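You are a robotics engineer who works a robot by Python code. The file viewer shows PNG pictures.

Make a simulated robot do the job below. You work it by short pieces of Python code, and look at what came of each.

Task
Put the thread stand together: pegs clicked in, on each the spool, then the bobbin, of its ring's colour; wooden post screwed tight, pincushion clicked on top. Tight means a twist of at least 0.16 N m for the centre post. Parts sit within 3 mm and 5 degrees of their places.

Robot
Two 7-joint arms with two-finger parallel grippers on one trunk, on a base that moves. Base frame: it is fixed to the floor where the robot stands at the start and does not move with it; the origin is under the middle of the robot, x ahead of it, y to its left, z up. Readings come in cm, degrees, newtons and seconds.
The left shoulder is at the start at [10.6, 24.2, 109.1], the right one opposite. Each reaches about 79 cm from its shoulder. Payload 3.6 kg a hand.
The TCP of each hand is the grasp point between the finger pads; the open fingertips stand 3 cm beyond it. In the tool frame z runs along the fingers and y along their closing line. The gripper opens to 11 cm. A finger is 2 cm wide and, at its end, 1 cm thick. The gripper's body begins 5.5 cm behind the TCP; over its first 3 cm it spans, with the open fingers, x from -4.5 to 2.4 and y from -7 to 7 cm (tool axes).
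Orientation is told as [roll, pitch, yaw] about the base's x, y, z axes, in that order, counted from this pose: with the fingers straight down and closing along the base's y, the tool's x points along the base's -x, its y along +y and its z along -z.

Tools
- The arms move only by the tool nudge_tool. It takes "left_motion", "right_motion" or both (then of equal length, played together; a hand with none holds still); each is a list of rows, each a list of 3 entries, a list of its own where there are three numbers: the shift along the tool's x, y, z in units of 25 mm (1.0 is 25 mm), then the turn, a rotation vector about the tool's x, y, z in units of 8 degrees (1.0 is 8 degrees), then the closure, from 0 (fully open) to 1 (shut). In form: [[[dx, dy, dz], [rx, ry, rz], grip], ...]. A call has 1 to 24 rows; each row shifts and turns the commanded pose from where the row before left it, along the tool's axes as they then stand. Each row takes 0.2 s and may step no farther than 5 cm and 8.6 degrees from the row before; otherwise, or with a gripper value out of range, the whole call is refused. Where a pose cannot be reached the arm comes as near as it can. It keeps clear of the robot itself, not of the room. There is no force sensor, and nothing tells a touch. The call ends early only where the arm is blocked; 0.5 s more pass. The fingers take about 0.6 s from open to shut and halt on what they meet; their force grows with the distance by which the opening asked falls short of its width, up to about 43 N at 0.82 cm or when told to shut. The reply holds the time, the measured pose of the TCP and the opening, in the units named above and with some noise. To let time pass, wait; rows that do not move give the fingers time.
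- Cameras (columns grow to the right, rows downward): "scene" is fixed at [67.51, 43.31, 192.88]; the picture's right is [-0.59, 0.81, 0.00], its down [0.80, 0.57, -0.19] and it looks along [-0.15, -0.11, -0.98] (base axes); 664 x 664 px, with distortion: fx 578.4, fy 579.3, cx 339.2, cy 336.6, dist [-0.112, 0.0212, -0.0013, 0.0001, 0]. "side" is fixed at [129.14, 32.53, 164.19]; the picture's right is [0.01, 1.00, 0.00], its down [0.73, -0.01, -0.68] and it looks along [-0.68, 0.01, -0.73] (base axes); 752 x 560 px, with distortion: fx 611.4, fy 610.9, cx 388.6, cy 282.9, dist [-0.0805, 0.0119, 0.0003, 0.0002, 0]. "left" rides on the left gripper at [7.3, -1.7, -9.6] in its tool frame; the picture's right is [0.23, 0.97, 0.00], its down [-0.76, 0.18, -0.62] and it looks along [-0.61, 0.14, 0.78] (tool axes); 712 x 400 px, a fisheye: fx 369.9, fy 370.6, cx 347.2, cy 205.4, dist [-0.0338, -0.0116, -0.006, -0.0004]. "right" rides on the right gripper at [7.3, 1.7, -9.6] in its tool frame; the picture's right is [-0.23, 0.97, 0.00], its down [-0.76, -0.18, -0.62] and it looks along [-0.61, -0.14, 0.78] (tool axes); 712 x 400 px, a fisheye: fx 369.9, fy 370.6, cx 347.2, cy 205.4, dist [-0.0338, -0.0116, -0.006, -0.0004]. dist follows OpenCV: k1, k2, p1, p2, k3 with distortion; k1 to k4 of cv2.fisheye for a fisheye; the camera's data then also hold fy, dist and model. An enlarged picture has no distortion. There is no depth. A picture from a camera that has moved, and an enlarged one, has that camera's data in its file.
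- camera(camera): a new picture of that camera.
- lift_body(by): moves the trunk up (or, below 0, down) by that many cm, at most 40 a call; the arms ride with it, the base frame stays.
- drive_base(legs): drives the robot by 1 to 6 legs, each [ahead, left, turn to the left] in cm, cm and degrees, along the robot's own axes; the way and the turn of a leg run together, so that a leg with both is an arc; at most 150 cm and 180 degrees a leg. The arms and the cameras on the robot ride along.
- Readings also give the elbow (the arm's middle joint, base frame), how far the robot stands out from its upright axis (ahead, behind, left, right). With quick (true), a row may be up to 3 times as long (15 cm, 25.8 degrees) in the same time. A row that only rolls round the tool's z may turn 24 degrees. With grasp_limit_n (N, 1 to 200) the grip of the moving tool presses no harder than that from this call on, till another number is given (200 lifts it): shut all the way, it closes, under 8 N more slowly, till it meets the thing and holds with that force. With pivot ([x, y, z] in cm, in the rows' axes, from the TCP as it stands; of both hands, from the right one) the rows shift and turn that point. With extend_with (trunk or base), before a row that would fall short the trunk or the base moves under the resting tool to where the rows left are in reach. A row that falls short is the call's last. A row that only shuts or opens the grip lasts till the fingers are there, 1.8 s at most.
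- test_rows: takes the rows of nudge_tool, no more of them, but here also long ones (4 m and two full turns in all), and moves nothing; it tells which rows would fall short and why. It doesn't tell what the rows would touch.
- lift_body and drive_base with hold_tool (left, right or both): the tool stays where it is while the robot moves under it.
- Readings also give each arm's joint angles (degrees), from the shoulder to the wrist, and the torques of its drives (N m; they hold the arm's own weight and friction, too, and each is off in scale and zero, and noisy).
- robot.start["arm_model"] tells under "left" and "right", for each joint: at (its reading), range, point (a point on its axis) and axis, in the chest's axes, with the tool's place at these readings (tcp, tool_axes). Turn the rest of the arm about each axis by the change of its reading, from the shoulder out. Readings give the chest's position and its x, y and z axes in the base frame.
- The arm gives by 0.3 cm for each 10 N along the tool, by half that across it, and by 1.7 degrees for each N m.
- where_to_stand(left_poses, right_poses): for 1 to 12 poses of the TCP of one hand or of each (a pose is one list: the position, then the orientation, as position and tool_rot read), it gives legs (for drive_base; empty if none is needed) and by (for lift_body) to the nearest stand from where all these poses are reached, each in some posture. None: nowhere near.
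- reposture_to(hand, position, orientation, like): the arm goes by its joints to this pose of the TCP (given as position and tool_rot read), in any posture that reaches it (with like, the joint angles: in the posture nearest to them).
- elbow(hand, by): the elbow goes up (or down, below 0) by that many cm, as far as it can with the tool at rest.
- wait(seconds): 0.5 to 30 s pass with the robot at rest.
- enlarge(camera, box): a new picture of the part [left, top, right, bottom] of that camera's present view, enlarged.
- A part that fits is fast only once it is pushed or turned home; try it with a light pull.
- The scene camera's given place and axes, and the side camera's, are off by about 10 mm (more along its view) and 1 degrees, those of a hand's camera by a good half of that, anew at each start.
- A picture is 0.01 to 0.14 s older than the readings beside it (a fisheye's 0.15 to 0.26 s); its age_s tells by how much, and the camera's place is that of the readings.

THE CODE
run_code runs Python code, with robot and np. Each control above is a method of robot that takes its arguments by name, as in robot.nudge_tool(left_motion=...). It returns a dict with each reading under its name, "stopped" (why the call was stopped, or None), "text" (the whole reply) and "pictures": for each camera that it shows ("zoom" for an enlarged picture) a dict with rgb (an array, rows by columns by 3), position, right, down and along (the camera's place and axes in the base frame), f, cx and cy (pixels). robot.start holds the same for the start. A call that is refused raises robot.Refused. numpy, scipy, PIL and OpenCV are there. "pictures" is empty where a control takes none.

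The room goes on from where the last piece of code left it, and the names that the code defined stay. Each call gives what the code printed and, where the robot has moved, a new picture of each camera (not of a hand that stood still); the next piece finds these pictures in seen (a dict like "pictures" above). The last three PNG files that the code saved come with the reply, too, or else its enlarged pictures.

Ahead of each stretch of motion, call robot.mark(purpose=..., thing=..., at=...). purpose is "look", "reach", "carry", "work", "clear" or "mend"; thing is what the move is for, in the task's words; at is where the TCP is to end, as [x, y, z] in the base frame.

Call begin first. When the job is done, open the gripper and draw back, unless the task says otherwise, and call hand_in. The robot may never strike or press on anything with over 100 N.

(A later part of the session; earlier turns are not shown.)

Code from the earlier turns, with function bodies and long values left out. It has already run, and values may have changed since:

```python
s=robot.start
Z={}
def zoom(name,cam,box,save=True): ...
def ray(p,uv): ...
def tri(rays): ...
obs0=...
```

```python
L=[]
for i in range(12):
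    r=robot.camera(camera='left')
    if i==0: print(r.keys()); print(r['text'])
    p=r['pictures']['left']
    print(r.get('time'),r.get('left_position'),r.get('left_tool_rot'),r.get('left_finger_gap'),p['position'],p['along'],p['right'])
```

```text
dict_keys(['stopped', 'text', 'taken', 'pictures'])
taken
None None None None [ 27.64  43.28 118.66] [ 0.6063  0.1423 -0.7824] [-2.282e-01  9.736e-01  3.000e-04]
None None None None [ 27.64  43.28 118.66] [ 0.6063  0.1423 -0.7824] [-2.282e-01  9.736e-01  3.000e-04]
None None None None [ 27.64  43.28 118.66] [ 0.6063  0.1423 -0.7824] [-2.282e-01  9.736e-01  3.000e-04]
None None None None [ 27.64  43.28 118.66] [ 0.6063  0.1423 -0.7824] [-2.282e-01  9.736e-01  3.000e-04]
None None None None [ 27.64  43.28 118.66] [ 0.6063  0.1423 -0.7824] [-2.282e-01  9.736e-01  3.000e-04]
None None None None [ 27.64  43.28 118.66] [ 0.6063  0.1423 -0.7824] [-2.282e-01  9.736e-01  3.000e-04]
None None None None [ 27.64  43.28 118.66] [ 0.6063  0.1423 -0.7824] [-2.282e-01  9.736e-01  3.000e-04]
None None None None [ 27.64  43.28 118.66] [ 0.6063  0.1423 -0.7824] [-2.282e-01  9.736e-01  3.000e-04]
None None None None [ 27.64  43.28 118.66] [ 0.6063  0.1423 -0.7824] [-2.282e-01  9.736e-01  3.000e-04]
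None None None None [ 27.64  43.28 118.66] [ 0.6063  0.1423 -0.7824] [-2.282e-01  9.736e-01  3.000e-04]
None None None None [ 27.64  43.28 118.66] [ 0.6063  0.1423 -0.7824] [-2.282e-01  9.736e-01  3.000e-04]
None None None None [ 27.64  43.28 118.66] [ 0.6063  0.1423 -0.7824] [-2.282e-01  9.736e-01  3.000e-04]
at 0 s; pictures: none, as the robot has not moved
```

```python
lib=r'''
import numpy as np, cv2
from PIL import Image, ImageDraw
from scipy.spatial.transform import Rotation as Rot
from scipy.optimize import least_squares
from scipy import ndimage as ndi
R0=np.diag([-1.,1.,-1.])
def rpy2R(rpy): return Rot.from_euler('xyz',rpy,degrees=True).as_matrix()@R0
def R2rpy(R): return Rot.from_matrix(R@R0.T).as_euler('xyz',degrees=True)
def rv(v): return Rot.from_rotvec(v).as_matrix()
def orth(R):
    U,_,V=np.linalg.svd(R); return U@V
def picR(p): return orth(np.array([p['right'],p['down'],p['along']],float).T)
def mount(side):
    s=1 if side=='left' else -1
    a=np.array([-0.6071,0.1416*s,0.7819]);a/=np.linalg.norm(a)
    r=np.cross(np.array([0,0,1.]),a); r/=np.linalg.norm(r)
    if r[1]<0:r=-r
    d=np.cross(a,r)
    return np.array([r,d,a]).T,np.array([7.28,-1.7*s,-9.56])
'''
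exec(lib)
for sd in ('left','right'):
    print(mount(sd)[0].T.round(3))
    p=s['pictures'][sd]; Rm,tm=mount(sd); Rt=picR(p)@Rm.T
    print(sd,R2rpy(Rt),p['position']-Rt@tm, s[sd+'_position'],s[sd+'_tool_rot'])
for n in Z:
    Z[n]['cam']={'sd':'side','sc':'scene','l0':'left','r0':'right'}[n[:2]]; Z[n]['fr']=0
def crop(n,u,v,h=30,sc=6,mark=None):
    im=Image.fromarray(Z[n]['rgb']).crop((int(u)-h,int(v)-h,int(u)+h,int(v)+h)).resize((2*h*sc,2*h*sc),Image.BICUBIC)
    a=np.array(im).astype(float); a=255*(a/max(a.max(),1))**0.6
    im=Image.fromarray(a.astype('uint8'))
    d=ImageDraw.Draw(im); x=(u-int(u)+h+.5)*sc;y=(v-int(v)+h+.5)*sc
    d.line([x-6,y,x+6,y],fill=(255,0,255));d.line([x,y-6,x,y+6],fill=(255,0,255)); d.text((2,2),f'{n} {u:.1f},{v:.1f}',fill=(255,255,0))
    return im
def sheet(ims,name,cols=4):
    w,h=ims[0].size;rows=(len(ims)+cols-1)//cols
    S=Image.new('RGB',(w*cols,h*rows))
    for i,im in enumerate(ims):S.paste(im,((i%cols)*w,(i//cols)*h))
    S.save(name+'.png')
pts=[('l0_fa',489,168),('l0_fa',494,342),('l0_fb',220,153),('l0_fb',139,301),('r0_fa',495,138),('r0_fa',572,291),('r0_fb',158,187),('r0_fb',154,349),('sd_lh',210,491),('sd_lh',498,488),('sd_rh',285,456),('sd_rh',569,453),('sc_lh',73,359),('sc_lh',402,595),('sc_lh',391,585)]
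sheet([crop(*p,h=25,sc=5) for p in pts],'c1')
```

```text
[[ 0.227  0.974 -0.   ]
 [-0.761  0.178 -0.623]
 [-0.607  0.142  0.782]]
left [0.00479561 0.04757282 0.062259  ] [ 34.9102075   44.98870115 109.09410102] [34.9, 45.13, 109.26] [0.1, 0.1, 0.0]
[[-0.227  0.974 -0.   ]
 [-0.761 -0.178 -0.623]
 [-0.607 -0.142  0.782]]
right [ 0.06155041 -0.05261848  0.01664796] [ 34.81926884   3.72238879 111.25486901] [34.75, 3.75, 111.21] [0.0, -0.1, 0.0]
at 0 s; pictures: c1.png
```

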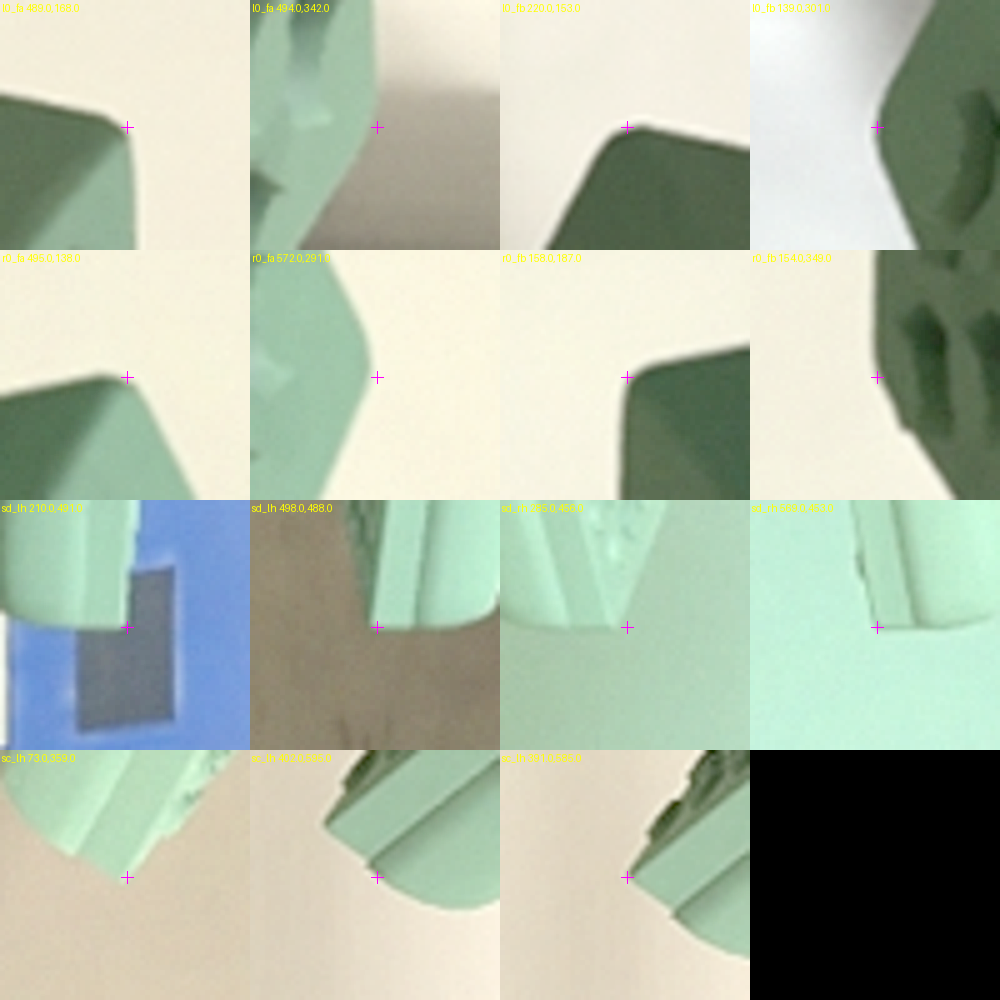

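```python
lib2=r'''
FR={}   # frame -> hand -> (R,t,gap)
CAL={c:np.zeros(6) for c in ('side','scene','left','right')}
FC={}   # (frame,hand)->6
W={}    # world points
TP={}   # tool points
OBS=[]  # (pic,point,u,v,sigma); point: 'name' | ('left','name')
def toolpose(fr,h,fc=None):
    R,t,g=FR[fr][h]
    c=(FC if fc is None else fc).get((fr,h),np.zeros(6))
    return rv(c[:3])@R,t+c[3:]
def campose(p,cal=None,fc=None):
    cal=CAL if cal is None else cal
    c=cal[p['cam']]
    if p['cam'] in('side','scene'):
        if '_R' not in p: p['_R']=picR(p)
        R=p['_R'];t=np.array(p['position'],float)
    else:
        Rt,tt=toolpose(p['fr'],p['cam'],fc);Rm,tm=MOUNT[p['cam']]
        R=Rt@Rm;t=tt+Rt@tm
    return R@rv(c[:3]),t+R@c[3:]
MOUNT={h:mount(h) for h in('left','right')}
def projc(p,Xc):
    Xc=np.atleast_2d(Xc)
    x=Xc[:,0]/Xc[:,2];y=Xc[:,1]/Xc[:,2]
    if 'dist' in p:
        k=p['dist'];r2=x*x+y*y
        if p['model']=='fisheye':
            rr=np.hypot(Xc[:,0],Xc[:,1]);th=np.arctan2(rr,Xc[:,2]);t2=th*th
            td=th*(1+k[0]*t2+k[1]*t2**2+k[2]*t2**3+k[3]*t2**4)
            x=Xc[:,0]/np.maximum(rr,1e-9)*td;y=Xc[:,1]/np.maximum(rr,1e-9)*td
        else:
            f=1+k[0]*r2+k[1]*r2**2+k[4]*r2**3
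            x,y=x*f+2*k[2]*x*y+k[3]*(r2+2*x*x),y*f+k[2]*(r2+2*y*y)+2*k[3]*x*y
        return np.c_[p['f']*x+p['cx'],p['fy']*y+p['cy']]
    return np.c_[p['f']*x+p['cx'],p['f']*y+p['cy']]
def proj(p,X):
    if isinstance(p,str):p=Z[p]
    R,t=campose(p);return projc(p,(np.atleast_2d(X)-t)@R)
def cray(p,uv):
    if isinstance(p,str):p=Z[p]
    R,t=campose(p);q=dict(p);q.update(position=t,right=R[:,0],down=R[:,1],along=R[:,2]);return ray(q,uv)
def onz(p,uv,z):
    o,d=cray(p,uv);return o+d*(z-o[2])/d[2]
def tpoint(name,gap,tp):
    if name[0]=='F':
        sx=1 if name[1]=='+' else -1; sy=1 if name[2]=='+' else -1
        f=tp['F'];return np.array([sx*f[0],sy*(gap/2+f[1]),f[2]])
    return tp[name]
EXTRA=[]
def ba(verbose=True):
    cams=list(CAL);fk=sorted({(Z[o[0]]['fr'],Z[o[0]]['cam']) for o in OBS if Z[o[0]]['cam'] in MOUNT}|{(Z[o[0]]['fr'],o[1][0]) for o in OBS if not isinstance(o[1],str)})
    wk=sorted({o[1] for o in OBS if isinstance(o[1],str)});tk=list(TP)
    x0=np.concatenate([CAL[c] for c in cams]+[FC.get(k,np.zeros(6)) for k in fk]+[W[k] for k in wk]+[TP[k] for k in tk])
    def un(x):
        i=0;cal={};fc=dict(FC);w=dict(W);tp={}
        for c in cams:cal[c]=x[i:i+6];i+=6
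        for k in fk:fc[k]=x[i:i+6];i+=6
        for k in wk:w[k]=x[i:i+3];i+=3
        for k in tk:tp[k]=x[i:i+3];i+=3
        return cal,fc,w,tp
    byp={}
    for j,o in enumerate(OBS):byp.setdefault(o[0],[]).append(j)
    UV=np.array([[o[2],o[3]] for o in OBS]);SG=np.array([o[4] for o in OBS])
    def res(x):
        cal,fc,w,tp=un(x);E=np.zeros((len(OBS),2));cc={};tc={}
        for n,js in byp.items():
            p=Z[n];key=(p['cam'],p['fr'] if p['cam'] in MOUNT else 0)
            if key not in cc:cc[key]=campose(p,cal,fc)
            R,t=cc[key];X=[]
            for j in js:
                q=OBS[j][1]
                if isinstance(q,str):X.append(w[q])
                else:
                    k2=(p['fr'],q[0])
                    if k2 not in tc:tc[k2]=toolpose(p['fr'],q[0],fc)
                    Rt,tt=tc[k2];X.append(tt+Rt@tpoint(q[1],FR[p['fr']][q[0]][2],tp))
            E[js]=projc(p,(np.array(X)-t)@R)-UV[js]
        r=[(E/SG[:,None]).ravel()]
        for c in cams:
            k=1 if c in('side','scene') else .6
            r.append(cal[c][:3]/np.radians(k));r.append(cal[c][3:]/(k*np.array([1,1,1.5])))
        for k in fk:r.append(fc[k][:3]/np.radians(SIGR));r.append(fc[k][3:]/SIGT)
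        r.append((tp['F']-[1,0,3])/[.05,.05,.03])
        for f in EXTRA:r.append(np.atleast_1d(f(w,tp)))
        return np.concatenate(r)
    sol=least_squares(res,x0,loss='soft_l1',f_scale=2.5,x_scale='jac',max_nfev=60)
    cal,fc,w,tp=un(sol.x);CAL.update(cal);FC.update(fc);W.update(w);TP.update(tp)
    E=sol.fun[:2*len(OBS)].reshape(-1,2)
    if verbose:
        print('cost',sol.cost,'n',len(OBS))
        for c in cams:print(c,np.degrees(CAL[c][:3]).round(2),CAL[c][3:].round(2))
        for k in fk[-6:]:print(k,np.degrees(FC[k][:3]).round(2),FC[k][3:].round(3))
        for o,e in zip(OBS,E):
            if np.hypot(*e)>2.5:print('  bad',o[:2],(e*o[4]).round(1))
    return sol
SIGR=.1;SIGT=.08
def fitcircle(n,C,r,win=6,arc=None,fixr=False,nrm=None,it=3,N=90,ret=False):
    # fit a level circle's outline; returns centre (on the plane z=C[2]), radius, rms px
    p=Z[n];im=ndi.gaussian_filter(np.sqrt(p['rgb'].astype(float)+4),(.8,.8,0));C=np.array(C,float)
    th=np.linspace(0,2*np.pi,N,endpoint=False) if arc is None else np.radians(np.linspace(arc[0],arc[1],N))
    U=np.c_[np.cos(th),np.sin(th),0*th];Rc,tc=campose(p)
    pr=lambda X:projc(p,(X-tc)@Rc)
    for k in range(it):
        w=win if k==0 else max(2.5,win/(1+k))
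        a=pr(C+r*U);T=pr(C+r*np.c_[np.cos(th+.01),np.sin(th+.01),0*th])-a
        nn=np.c_[T[:,1],-T[:,0]];nn/=np.linalg.norm(nn,axis=1)[:,None]
        ss=np.arange(-w-.5,w+.51,.25);P=a[:,None]+ss[None,:,None]*nn[:,None]
        v=np.stack([ndi.map_coordinates(im[...,c],[P[...,1],P[...,0]],order=1,mode='nearest') for c in range(3)],-1)
        g=np.linalg.norm(v[:,4:]-v[:,:-4],axis=2);g=ndi.gaussian_filter1d(g,1.5,axis=1);sm=ss[2:-2]
        j=g.argmax(1);gm=g.max(1);ok=(j>0)&(j<len(sm)-1)&(gm>.15*np.percentile(gm,80))&(a[:,0]>3)&(a[:,1]>3)&(a[:,0]<im.shape[1]-4)&(a[:,1]<im.shape[0]-4)
        E=a+sm[j][:,None]*nn
        def f(x):
            rr=r if fixr else x[2]
            return (((pr(np.r_[x[:2],C[2]]+rr*U)-E)*nn).sum(1))[ok]
        so=least_squares(f,np.r_[C[:2],r],loss='cauchy',f_scale=.5)
        C[:2]=so.x[:2];r=r if fixr else so.x[2]
    return C,r,np.median(np.abs(so.fun)),int((np.abs(so.fun)<1).sum())
'''
exec(lib2)
def framepose(r,h):
    R=rpy2R(r[h+'_tool_rot']);t=np.array(r[h+'_position'],float);return R,t,r[h+'_finger_gap']
FR[0]={}
for h in('left','right'):
    R,t,g=framepose(s,h);p=s['pictures'][h];Rm,tm=MOUNT[h];Rt=picR(p)@Rm.T;t2=p['position']-Rt@tm
    FR[0][h]=(orth(R+Rt),(t+t2)/2,11.0)
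for k,o in obs0.items():
    if k.startswith('col'):continue
    W[k]=tri([ray(Z[n],(u,v)) for n,u,v in o])[0]
    for n,u,v in o:OBS.append((n,k,u,v,1.0 if k[0] in 'hsb' and k!='stud' else 2))
more={'r0_base':{'h_black':(197,307),'h_pink':(394.5,257),'h_blue':(530,366.5),'h_green':(468.5,502.5),'h_yellow':(296,540),'h_red':(161.5,452.5)},
'l0_base':{'h_black':(237.5,305),'h_pink':(399,325),'h_blue':(534,439),'h_green':(515,519),'h_yellow':(383,506),'h_red':(242.5,406)},
'l0_pegs':{'peg0':(42.5,388),'peg1':(132,396),'peg2':(221.5,403),'peg3':(310.5,409),'peg4':(398,415.5),'peg5':(484,421.5),'s_blue':(638,391.5),'b_green':(358.5,441.5)},
'r0_pegs':{'peg2':(192,400),'peg3':(285,377.5),'peg4':(383.5,354.5),'peg5':(488,330),'s_blue':(607,254.5),'s_yellow':(641,402.5),'s_black':(541,430.5),'b_pink':(353,451.5),'s_green':(294.5,509),'b_green':(188.5,420.5),'b_yellow':(193.5,453.5)},
'l0_fb':{'s_blue':(86.5,495.5)}}
for n,d in more.items():
    for k,(u,v) in d.items():OBS.append((n,k,u,v,1.5))
TP['F']=np.array([1,0,3.])
for n,h,k,u,v in [('l0_fa','left','F+-',490,168),('l0_fa','left','F--',494,342),('l0_fb','left','F++',219,152),('l0_fb','left','F-+',138,301),('r0_fa','right','F+-',494,137),('r0_fa','right','F--',572,290),('r0_fb','right','F++',158,186),('r0_fb','right','F-+',154,349),('sd_lh','left','F--',210,491),('sd_lh','left','F-+',497,488),('sd_rh','right','F--',283,456),('sd_rh','right','F-+',569,453),('sc_lh','left','F--',73,359.5),('sc_lh','left','F-+',391,585)]:
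    OBS.append((n,(h,k),u,v,1.5))
# screws on the gripper body
scr={'sd_lh':('left',[(250.5,281),(307.5,281),(447,279.5),(505,278.5)]),'sd_rh':('right',[(238,243.5),None,(435,241.5),(492.5,241)]),'sc_lh':('left',[(136,316.5),(204.5,363),(363.5,476),(430.5,523)]),'sc_rh':('right',[(120.5,328),None,(323.5,470.5),(383,513)])}
for i,y in enumerate([-4.5,-2.5,2.5,4.5]):TP['s%d'%i]=np.array([-1.7,y,-6.5])
for n,(h,l) in scr.items():
    for i,q in enumerate(l):
        if q:OBS.append((n,(h,'s%d'%i),*q,1.2))
COL=['black','pink','blue','green','yellow','red']
def same(keys,sig):
    return lambda w,tp:(np.array([w[k][2] for k in keys])-np.mean([w[k][2] for k in keys]))/sig
EXTRA[:]=[same(['h_'+c for c in COL],.01),same(['b_'+c for c in COL],.02),same(['s_'+c for c in COL],.02),same(['peg%d'%i for i in range(6)],.03),
 lambda w,tp:np.r_[tp['s0']-tp['s3']*[1,-1,1],tp['s1']-tp['s2']*[1,-1,1],(tp['s0']-tp['s1'])[[0,2]]]/.02]
sol=ba()
for k in W:print(k,W[k].round(2))
print(TP)
```

```text
cost 13.714664100533408 n 112
side [-0.36 -0.51  0.06] [-0.32  0.47 -0.6 ]
scene [-1.22  0.96 -0.83] [ 0.07 -1.23  0.46]
left [ 0.06 -0.38 -0.05] [ 0.19  0.11 -0.05]
right [ 0.63  0.06 -0.53] [-0.26  0.35 -0.29]
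(0, 'left') [-0.07 -0.    0.01] [ 0.032 -0.015  0.019]
(0, 'right') [-0.02  0.02  0.02] [-0.029  0.021 -0.019]
h_black [54.97 -3.03 82.77]
h_pink [54.32  4.32 82.77]
h_blue [60.39  8.56 82.77]
h_green [67.07  5.43 82.77]
h_yellow [67.72 -1.93 82.77]
h_red [61.66 -6.17 82.77]
stud [61.02  1.21 84.07]
peg0 [60.92 28.94 89.4 ]
peg1 [60.32 33.9  89.41]
peg2 [59.71 38.85 89.41]
peg3 [59.06 43.81 89.41]
peg4 [58.43 48.77 89.4 ]
peg5 [57.78 53.73 89.41]
post [55.74 69.52 92.81]
s_blue [57.33 64.11 84.97]
b_black [54.9  74.95 81.56]
s_red [72.23 38.45 84.97]
b_blue [75.15 30.99 81.56]
s_pink [87.35 29.42 84.97]
b_green [69.99 47.84 81.56]
b_yellow [74.16 49.64 81.56]
b_red [87.81 49.37 81.56]
s_green [78.79 56.36 84.97]
b_pink [76.77 62.78 81.56]
s_black [73.05 70.12 84.97]
s_yellow [71.48 75.29 84.97]
{'F': array([0.96874222, 0.06254635, 3.00087823]), 's0': array([-2.31895504, -4.59270954, -6.38315798]), 's1': array([-2.31427374, -2.50045515, -6.38141593]), 's2': array([-2.31602714,  2.50669166, -6.37942586]), 's3': array([-2.32253609,  4.59157212, -6.38380573])}
at 0 s; pictures: none, as the robot has not moved
```

```python
def setobs(n,k,uv,sig):
    OBS[:]=[o for o in OBS if not(o[0]==n and o[1]==k)]
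    OBS.append((n,k,float(uv[0]),float(uv[1]),sig))
for o in list(OBS):
    n,k=o[:2]
    if not isinstance(k,str) or k[:2] not in('h_','s_','b_'):continue
    r0={'h_':2.6,'s_':1.75,'b_':1.05}[k[:2]]
    C,r,e,m=fitcircle(n,W[k],r0,win=8)
    C2,r2,e2,m2=fitcircle(n,W[k],.35,win=3,N=40)
    uv=proj(n,C)[0]
    print(n,k,(C-W[k]).round(2)[:2],round(r,3),round(e,2),m,'| hole',(C2-W[k]).round(2)[:2],round(r2,3),round(e2,2),m2,(uv-o[2:4]).round(1))
```

```text
sd_base h_black [-0.03 -0.05] 2.584 0.09 90 | hole [ 0.02 -0.02] 0.348 0.23 40 [-0.9 -0.6]
sc_base h_black [-0.01 -0.05] 2.592 0.11 90 | hole [ 0.   -0.02] 0.359 0.03 40 [-0.9 -1.1]
sd_base h_pink [-0.05 -0.03] 2.604 0.12 90 | hole [0.02 0.  ] 0.347 0.24 40 [-0.5 -0.6]
sc_base h_pink [-0.01 -0.03] 2.596 0.1 90 | hole [ 0.01 -0.  ] 0.363 0.06 40 [-0.3 -0.4]
sd_base h_blue [-0.04 -0.03] 2.586 0.12 90 | hole [ 0.01 -0.  ] 0.343 0.23 40 [-0.4 -0.7]
sc_base h_blue [-0.02 -0.03] 2.589 0.11 90 | hole [-0.01 -0.01] 0.358 0.03 40 [-0.4 -1. ]
sd_base h_green [-0.02 -0.03] 2.587 0.13 90 | hole [ 0.01 -0.  ] 0.345 0.24 40 [-0.9 -0.4]
sc_base h_green [-0.01 -0.03] 2.591 0.09 90 | hole [ 0.01 -0.  ] 0.36 0.03 40 [-0.3 -0.7]
sd_base h_yellow [-0.04 -0.05] 2.598 0.11 90 | hole [ 0.01 -0.01] 0.348 0.24 40 [-0.7 -0.9]
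sc_base h_yellow [-0.01 -0.04] 2.595 0.08 90 | hole [-0.   -0.01] 0.358 0.01 40 [-0.9 -0.8]
sd_base h_red [-0.03 -0.04] 2.586 0.12 90 | hole [0.02 0.  ] 0.351 0.25 40 [-0.6 -0.8]
sc_base h_red [-0.01 -0.03] 2.591 0.1 90 | hole [0.01 0.  ] 0.36 0.18 40 [-0.5 -0.3]
sd_post s_blue [-0.02 -0.01] 1.7 0.1 71 | hole [-0.03 -0.01] 0.352 0.02 40 [-0.7 -0.4]
sc_post s_blue [-0.02 -0.02] 1.696 0.06 89 | hole [-0.02 -0.02] 0.358 0.01 40 [-0.2 -0.5]
sd_post b_black [-0.01 -0.  ] 1.048 0.12 70 | hole [-0.01 -0.02] 0.359 0.03 40 [-0.1 -0.2]
sc_post b_black [-0.   -0.02] 1.051 0.08 83 | hole [-0.   -0.02] 0.359 0.01 40 [-0.6 -0.4]
sd_mid s_red [-0.   -0.02] 1.686 0.1 77 | hole [-0.02 -0.02] 0.353 0.0 40 [-0.6 -0.3]
sc_a s_red [-0.02 -0.02] 1.693 0.08 83 | hole [-0.01 -0.03] 0.355 0.02 40 [-0.3 -0.6]
sd_mid b_blue [-0.01 -0.02] 1.05 0.1 89 | hole [-0.03 -0.02] 0.353 0.01 40 [-0.5 -0.1]
sc_a b_blue [-0.06  0.03] 1.097 0.4 67 | hole [-0.01 -0.02] 0.358 0.01 40 [ 1.6 -0.7]
sd_mid s_pink [-0.01 -0.01] 1.701 0.11 70 | hole [-0.02 -0.02] 0.351 0.01 40 [-0.4 -0.3]
sc_a s_pink [-0.01 -0.02] 1.701 0.12 90 | hole [-0.01 -0.02] 0.359 0.01 40 [-0.3 -0.4]
sd_mid b_green [-0.01 -0.02] 1.049 0.11 87 | hole [-0.03 -0.02] 0.351 0.03 40 [-0.7 -0.1]
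sc_b b_green [-0.   -0.02] 1.045 0.09 84 | hole [-0.   -0.02] 0.36 0.01 40 [-0.6 -0.4]
sd_mid b_yellow [-0.01 -0.01] 1.055 0.09 89 | hole [-0.03 -0.01] 0.348 0.01 40 [-0.4 -0. ]
sc_b b_yellow [-0.01 -0.02] 1.049 0.11 90 | hole [-0.   -0.02] 0.358 0.03 40 [-0.3 -0.6]
sd_mid b_red [-0.01 -0.03] 1.047 0.09 87 | hole [-0.02 -0.02] 0.353 0.02 40 [-0.6 -0.4]
sc_b b_red [-0.01 -0.03] 1.046 0.12 84 | hole [-0.   -0.03] 0.358 0.01 40 [-0.7 -0.7]
sd_right s_green [-0.   -0.01] 1.691 0.12 79 | hole [-0.02 -0.01] 0.35 0.01 40 [-0.3 -0.1]
sc_b s_green [-0.01 -0.02] 1.693 0.11 88 | hole [-0.   -0.01] 0.358 0.01 40 [-0.3 -0.3]
sd_right b_pink [-0.02  0.  ] 1.056 0.1 90 | hole [-0.03  0.  ] 0.345 0.03 40 [-0.3  0.3]
sc_b b_pink [-0.   -0.01] 1.048 0.07 90 | hole [-0.01 -0.01] 0.359 0.01 40 [-0.1 -0.5]
sd_right s_black [ 0. -0.] 1.695 0.1 76 | hole [-0.01 -0.  ] 0.351 0.03 40 [0.2 0. ]
sc_c s_black [-0.   -0.02] 1.695 0.1 88 | hole [-0.   -0.01] 0.357 0.02 40 [-0.2 -0.4]
sd_right s_yellow [-0.01 -0.02] 1.689 0.08 80 | hole [-0.01 -0.  ] 0.347 0.01 40 [-0.4 -0.3]
sc_c s_yellow [ 0.   -0.01] 1.697 0.08 90 | hole [ 0.   -0.01] 0.358 0.01 40 [-0.4 -0.2]
r0_base h_black [ 0.   -0.03] 2.579 0.08 90 | hole [-0.02 -0.  ] 0.341 0.24 40 [-0.8  0.3]
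r0_base h_pink [ 0.02 -0.02] 2.593 0.09 90 | hole [-0.01  0.01] 0.348 0.23 40 [-0.6  0.5]
r0_base h_blue [-0.01 -0.02] 2.582 0.13 90 | hole [-0.03 -0.01] 0.341 0.18 40 [-0.2  0.1]
r0_base h_green [-0.   -0.02] 2.586 0.14 83 | hole [-0.02  0.  ] 0.336 0.21 40 [-0.6  0.2]
r0_base h_yellow [ 0.02 -0.03] 2.591 0.1 69 | hole [-0.03  0.01] 0.334 0.22 40 [-0.9  0.3]
r0_base h_red [ 0.   -0.01] 2.582 0.12 90 | hole [-0.02  0.02] 0.339 0.22 40 [-0.8  0.2]
l0_base h_black [-0.01 -0.02] 2.586 0.13 90 | hole [-0.04  0.05] 0.333 0.22 40 [-0.5 -0.1]
l0_base h_pink [ 0.01 -0.02] 2.599 0.1 90 | hole [-0.03  0.06] 0.34 0.19 40 [-0.7 -0.1]
l0_base h_blue [-0.01 -0.02] 2.583 0.12 90 | hole [-0.04  0.04] 0.333 0.23 40 [-0.6 -0.1]
l0_base h_green [ 0.02 -0.02] 2.594 0.13 65 | hole [-0.02  0.03] 0.323 0.2 40 [0.4 0.4]
l0_base h_yellow [ 0.03 -0.07] 2.599 0.12 90 | hole [-0.03  0.03] 0.323 0.18 40 [-0.5 -0.2]
l0_base h_red [ 0.   -0.02] 2.588 0.13 90 | hole [-0.03  0.06] 0.327 0.24 40 [-0.2  0.2]
l0_pegs s_blue [-0.02 -0.05] 1.705 0.12 82 | hole [-0.01 -0.03] 0.301 0.01 40 [-0.7 -0.3]
l0_pegs b_green [ 0.01 -0.03] 1.047 0.11 86 | hole [ 0.04 -0.03] 0.306 0.01 40 [-0.7 -0.5]
r0_pegs s_blue [-0.05 -0.08] 1.699 0.14 83 | hole [-0.03 -0.05] 0.309 0.23 40 [-0.1 -0.1]
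r0_pegs s_yellow [-0.03 -0.07] 1.694 0.15 84 | hole [-0.   -0.03] 0.311 0.24 40 [-1.2 -0.4]
r0_pegs s_black [-0.03 -0.04] 1.722 0.22 83 | hole [-0.02 -0.02] 0.293 0.2 40 [-1.4 -0.5]
r0_pegs b_pink [-0.01 -0.02] 1.059 0.19 90 | hole [0. 0.] 0.284 0.24 40 [ 2.3 -0.2]
r0_pegs s_green [-0.14 -0.13] 1.623 0.06 37 | hole [-0.01 -0.02] 0.286 0.04 40 [-0.8 -1.4]
r0_pegs b_green [-0.01 -0.05] 1.063 0.22 72 | hole [-0.01 -0.02] 0.277 0.22 40 [ 0.5 -0.2]
r0_pegs b_yellow [ 0.03 -0.07] 1.122 0.22 76 | hole [-0. -0.] 0.284 0.2 40 [-0.3  0.7]
l0_fb s_blue [ 0.01 -0.01] 1.702 0.15 79 | hole [ 0.02 -0.01] 0.338 0.01 40 [-0.5 -0.4]
at 0 s; pictures: none, as the robot has not moved
```

```python
RAD={'h_':2.595,'s_':1.697,'b_':1.05}
def refit(n,k,win=5,sig=.35,add=True,minm=55):
    C,r,e,m=fitcircle(n,W[k],RAD[k[:2]],win=win,fixr=True)
    if m>=minm and add:setobs(n,k,proj(n,C)[0],sig)
    return C,e,m
for o in list(OBS):
    n,k=o[:2]
    if not isinstance(k,str) or k[:2] not in RAD:continue
    C,e,m=refit(n,k,win=3,sig=.35 if n!='r0_pegs' else 1)
    if m<55:print(n,k,m)
sol=ba()
for k in W:print(k,W[k].round(2))
def zoomat(name,cam,X,half,fr=None,save=False):
    p0=dict(s['pictures'][cam]);p0['cam']=cam;p0['fr']=CUR if fr is None else fr
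    u,v=proj(p0,X)[0];H,Wd=p0['rgb'].shape[:2]
    hw=half*(Wd/H if cam=='side' else 1)
    u=np.clip(u,hw,Wd-hw);v=np.clip(v,half,H-half)
    r=robot.enlarge(camera=cam,box=[int(u-hw),int(v-half),int(u+hw),int(v+half)])
    p=r['pictures']['zoom'];p['cam']=cam;p['fr']=p0['fr'];Z[name]=p
    if save:Image.fromarray(p['rgb']).save(name+'.png')
    return p
CUR=0
zoomat('sd_p0','side',W['peg0']-[0,-2,4],30,save=True)
zoomat('sd_cush','side',[81.5,46.5,83],30,save=True)
zoomat('l0_p4','left',W['peg4']-[0,0,4],40,save=True)
```

```text
r0_pegs s_green 36
cost 14.55658339982397 n 112
side [-0.35 -0.52  0.07] [-0.32  0.49 -0.58]
scene [-1.21  0.96 -0.82] [ 0.07 -1.21  0.47]
left [ 0.1  -0.38 -0.06] [ 0.19  0.12 -0.07]
right [ 0.62  0.04 -0.53] [-0.26  0.35 -0.31]
(0, 'left') [-0.08 -0.01  0.02] [ 0.036 -0.017  0.019]
(0, 'right') [-0.02  0.03  0.01] [-0.033  0.023 -0.018]
h_black [54.95 -3.07 82.8 ]
h_pink [54.31  4.29 82.8 ]
h_blue [60.36  8.53 82.8 ]
h_green [67.06  5.4  82.79]
h_yellow [67.7  -1.96 82.8 ]
h_red [61.65 -6.19 82.8 ]
stud [61.02  1.21 84.07]
peg0 [60.92 28.94 89.39]
peg1 [60.32 33.89 89.4 ]
peg2 [59.71 38.84 89.41]
peg3 [59.06 43.81 89.4 ]
peg4 [58.43 48.77 89.4 ]
peg5 [57.77 53.72 89.41]
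post [55.74 69.51 92.8 ]
s_blue [57.32 64.09 84.96]
b_black [54.9  74.92 81.56]
s_red [72.22 38.42 84.95]
b_blue [75.14 30.97 81.56]
s_pink [87.33 29.4  84.96]
b_green [69.99 47.81 81.56]
b_yellow [74.15 49.61 81.56]
b_red [87.8  49.33 81.56]
s_green [78.78 56.34 84.96]
b_pink [76.76 62.76 81.56]
s_black [73.05 70.1  84.96]
s_yellow [71.48 75.26 84.96]
at 0 s; pictures: sd_p0.png, sd_cush.png, l0_p4.png
```

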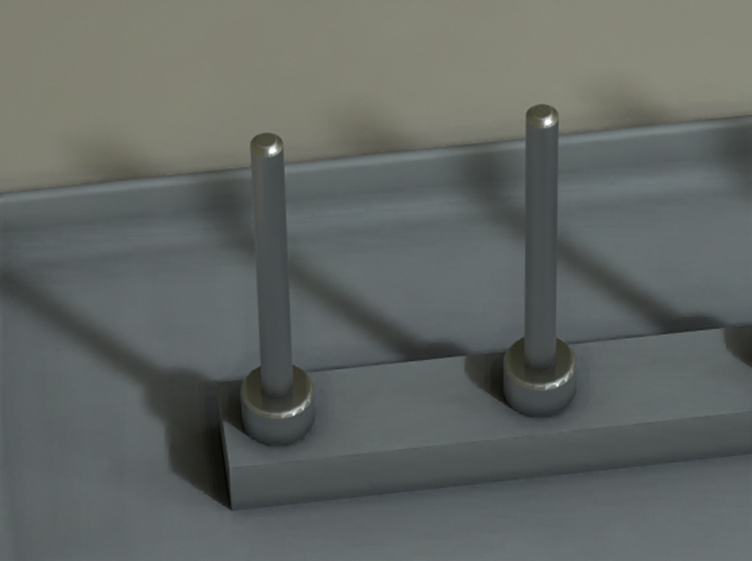

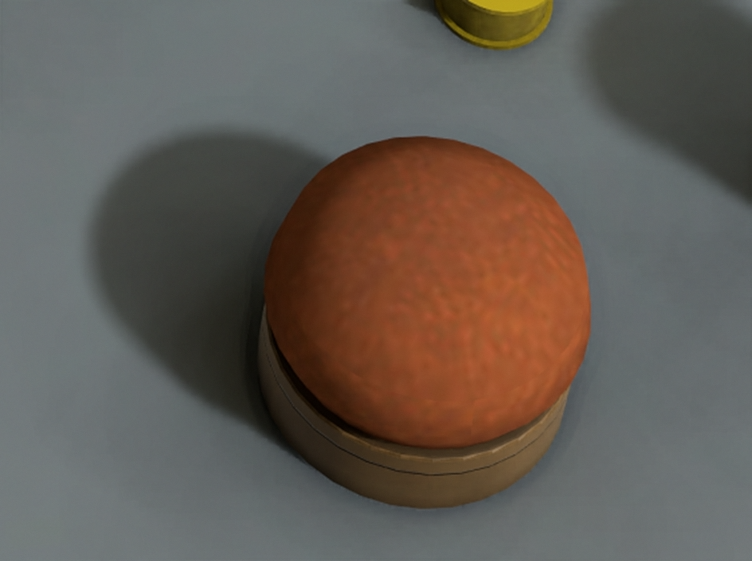

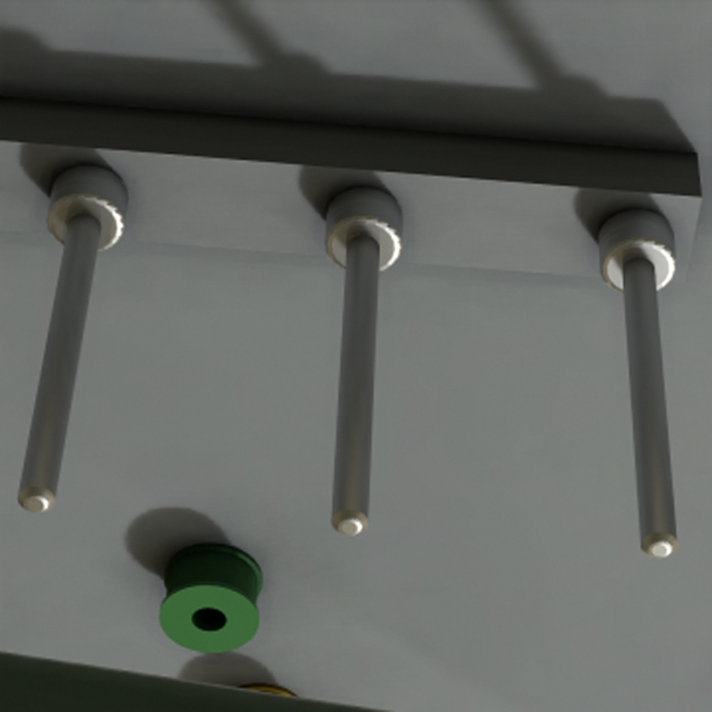

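```python
def T(*o): 
    X,e=tri([cray(n,(u,v)) for n,u,v in o]);return X.round(2),np.round(e,2)
def axz(n,uv,xy,r=0):
    # height where the ray passes nearest a vertical axis (or hits the near side at radius r)
    o,d=cray(n,uv);t=((np.array(xy[:2])-o[:2])@d[:2])/(d[:2]@d[:2]);P=o+t*d;off=np.linalg.norm(P[:2]-xy[:2])
    if r:P=o+(t-np.sqrt(max(r*r-off*off,0))/np.linalg.norm(d[:2]))*d
    return round(P[2],2),round(off,3)
print('peg r',axz('sd_p0',(253.5,200),W['peg0']),axz('sd_p0',(286,200),W['peg0']),axz('l0_p4',(334,480),W['peg4']),axz('l0_p4',(369.5,480),W['peg4']))
print('tip',T(('sd_p0',266,141),('sc_pegs',68,176.5)),axz('l0_p4',(350,527),W['peg4']),axz('sd_p0',(266,141),W['peg0']))
print('collar',axz('sd_p0',(241,392),W['peg0']),axz('sd_p0',(314,392),W['peg0']),axz('l0_p4',(326,243),W['peg4']),axz('l0_p4',(402,243),W['peg4']))
print('collar bottom',axz('sd_p0',(279,445),W['peg0'],.68),axz('l0_p4',(365,186),W['peg4'],.68))
print('collar top',axz('sd_p0',(278,416),W['peg0'],.68),axz('l0_p4',(365,217),W['peg4'],.68))
print('rack corner top',T(('sd_pegs',65,386),('sc_pegs',49,207)),T(('sd_p0',228,465),('sc_pegs',49,207)),T(('sd_pegs',693,339),('sc_pegs',592,513)),T(('l0_p4',701,197),('sc_pegs',614,469)))
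X=T(('l0_p4',701,197),('sc_pegs',614,469))[0];print('rack bottom',axz('l0_p4',(697,153),X))
X=T(('sd_p0',228,465),('sc_pegs',49,207))[0];print('rack bottom',axz('sd_p0',(232,510),X))
print('spool bottom',axz('sd_mid',(302,192),W['s_red'],1.7),'bobbin bottom',axz('sd_mid',(598,219),W['b_yellow'],1.05))
ctr=np.mean([W['h_'+c] for c in COL],0);print('ctr',ctr,[np.linalg.norm(W['h_'+c]-ctr).round(3) for c in COL])
print('base',fitcircle('sc_base',ctr,11,win=12),fitcircle('r0_base',ctr,11,win=12))
print('base bottom',axz('sd_base',(370,483),ctr,11),axz('r0_base',(345,133),ctr,11))
print('stud',axz('sd_base',(366,230),ctr),axz('r0_base',(343,433),ctr),axz('r0_base',(333,420),ctr),axz('r0_base',(350,420),ctr))
print('post',axz('sd_post',(451,93),W['post']),axz('sd_post',(433,108),W['post']),axz('sd_post',(465,112),W['post']),axz('sd_post',(400,115),W['post']),axz('sd_post',(486,128),W['post']))
print('block',T(('sd_post',331,380),('sc_post',237,308)),T(('sd_post',454,367),('sc_post',346,370)),T(('sd_post',286,288),('sc_post',290,196)))
zoomat('sc_cush','scene',[81.5,43,83],22,save=True)
zoomat('sd_po','side',[55.7,69.5,87],42,save=True)
zoomat('sd_stud','side',ctr,20,save=True)
for uv in [(150,173),(597,441)]:print('table corner',onz(dict(s['pictures']['scene'],cam='scene',fr=0),uv,80).round(1))
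for uv in [(281,326),(521,458),(428,645),(177,503)]:print('tray corner',onz(dict(s['pictures']['scene'],cam='scene',fr=0),uv,81.8).round(1))
```

```text
peg r (np.float64(87.83), np.float64(0.293)) (np.float64(87.79), np.float64(0.296)) (np.float64(88.4), np.float64(0.313)) (np.float64(88.36), np.float64(0.264))
tip (array([60.9 , 28.9 , 89.38]), array([0.02, 0.02])) (np.float64(89.42), np.float64(0.015)) (np.float64(89.39), np.float64(0.019))
collar (np.float64(82.46), np.float64(0.7)) (np.float64(82.36), np.float64(0.674)) (np.float64(82.51), np.float64(0.701)) (np.float64(82.4), np.float64(0.667))
collar bottom (np.float64(81.66), np.float64(0.03)) (np.float64(81.64), np.float64(0.052))
collar top (np.float64(82.51), np.float64(0.024)) (np.float64(82.52), np.float64(0.023))
rack corner top (array([62.09, 28.1 , 82.89]), array([0.06, 0.06])) (array([62.05, 27.99, 81.63]), array([0., 0.])) (array([58.64, 54.85, 81.51]), array([0.01, 0.01])) (array([56.55, 54.54, 81.73]), array([0.03, 0.03]))
rack bottom (np.float64(80.47), np.float64(0.043))
rack bottom (np.float64(80.28), np.float64(0.023))
spool bottom (np.float64(80.48), np.float64(0.152)) bobbin bottom (np.float64(80.39), np.float64(0.289))
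ctr [61.00635117  1.16770213 82.79767791] [np.float64(7.389), np.float64(7.386), np.float64(7.389), np.float64(7.39), np.float64(7.392), np.float64(7.39)]
base (array([61.02334834,  1.19182731, 82.79767791]), np.float64(10.735864272686884), np.float64(0.29459545747589366), 65) (array([60.9615885 ,  1.16035319, 82.79767791]), np.float64(10.703085096702), np.float64(0.4885045889388364), 57)
base bottom (np.float64(80.48), np.float64(3.589)) (np.float64(80.69), np.float64(1.352))
stud (np.float64(84.03), np.float64(0.044)) (np.float64(84.07), np.float64(0.042)) (np.float64(83.29), np.float64(0.302)) (np.float64(83.37), np.float64(0.348))
post (np.float64(92.88), np.float64(0.009)) (np.float64(92.1), np.float64(0.356)) (np.float64(92.32), np.float64(0.56)) (np.float64(91.46), np.float64(1.202)) (np.float64(91.97), np.float64(1.292))
block (array([58.02, 67.79, 82.29]), array([0., 0.])) (array([57.51, 71.9 , 82.29]), array([0.01, 0.01])) (array([53.9 , 67.22, 82.23]), array([0.04, 0.04]))
table corner [ 45.2 -20.   80. ]
table corner [35.9 86.3 80. ]
tray corner [54.9 22.6 81.8]
tray corner [47.9 75.  81.8]
tray corner [86.4 80.4 81.8]
tray corner [93.4 27.3 81.8]
at 0 s; pictures: sc_cush.png, sd_po.png, sd_stud.png
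```

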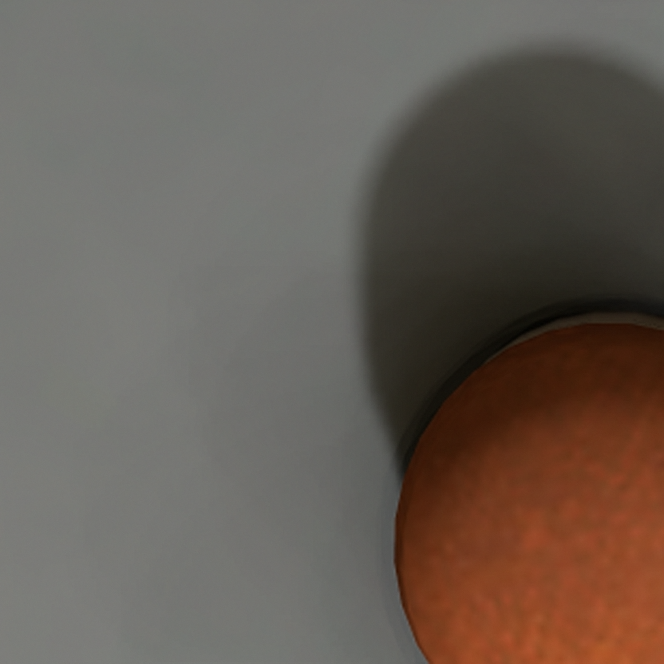

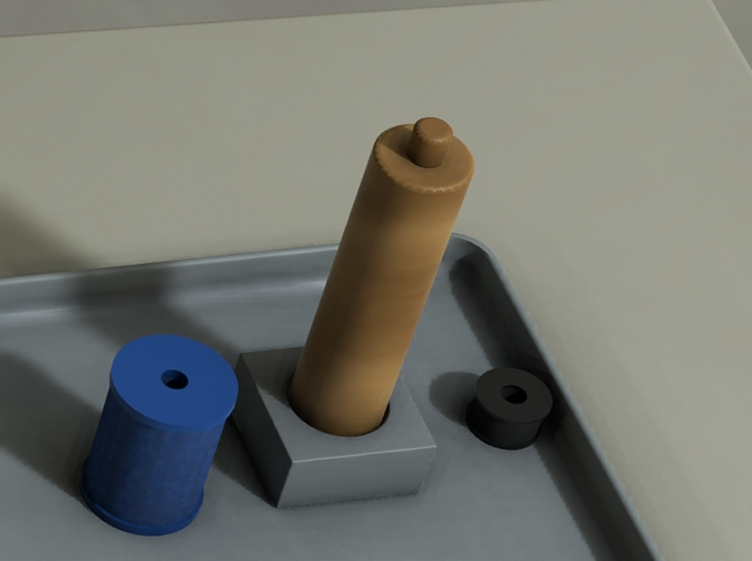

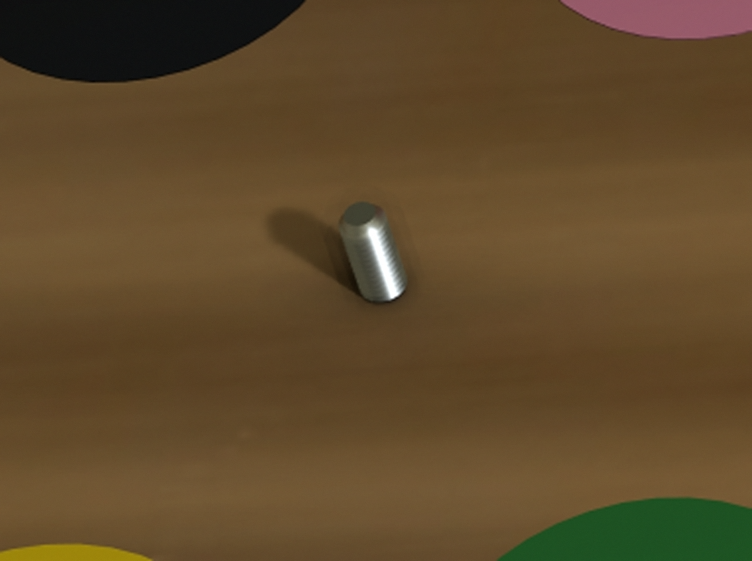

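```python
zoomat('sc_cush','scene',[81.5,45.5,83],30)
C=onz('sc_b',(157,364),83.3);print(C,fitcircle('sc_cush',C,2.85,win=12))
P=[[87.3,29.4,85.3,0,0,0],[87.8,49.3,83.6,0,0,0],[71.5,75.3,85.3,0,0,60],[54.9,74.9,83.6,0,0,97],[61.65,-6.2,95,0,0,0],[67.7,-2,95,0,0,0],[67.7,-2,86.5,0,0,0],[55,-3,86.5,0,0,0],[60.9,28.9,85.7,0,0,7],[61,1.2,102,0,0,0],[87.3,29.4,95,0,0,0],[87.8,49.3,92,0,0,0]]
r=robot.where_to_stand(left_poses=P);print(r['text'])
r=robot.where_to_stand(left_poses=P[4:10]);print(r['text'])
r=robot.where_to_stand(left_poses=P[2:10]);print(r['text'])
r=robot.where_to_stand(left_poses=P,right_poses=[[55,-12,86,0,0,45]]);print(r['text'])
for h in('left','right'):Image.fromarray(s['pictures'][h]['rgb']).resize((1424,800),Image.BICUBIC).save(h+'0.png')
zoom('sc_rob','scene',[230,60,450,280])
```

```text
[81.40235771 47.28273053 83.3       ] (array([81.43480348, 47.28534581, 83.3       ]), np.float64(2.6717100834174037), np.float64(0.25684733482547023), 84)
legs: [[15.0, 15.0, 0.0], [0.0, 0.0, -30.0]]
by: 0.0
legs: [[15.0, -7.5, 0.0]]
by: 0.0
legs: [[15.0, 15.0, 0.0], [0.0, 0.0, -30.0]]
by: 0.0
legs: [[15.0, 15.0, 0.0], [0.0, 0.0, -30.0]]
by: 0.0
sc_rob {'position': array([ 67.51,  43.31, 192.88]), 'right': array([-0.5852,  0.8109,  0.    ]), 'down': array([ 0.7959,  0.5744, -0.1912]), 'along': array([-0.155 , -0.1119, -0.9816]), 'f': 1688.2, 'cx': 329.4, 'cy': 828.9, 'age_s': 0.082, 'rgb': (664, 664, 3)}
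at 0 s; pictures: scene, side, left0.png, right0.png, sc_rob.png
```

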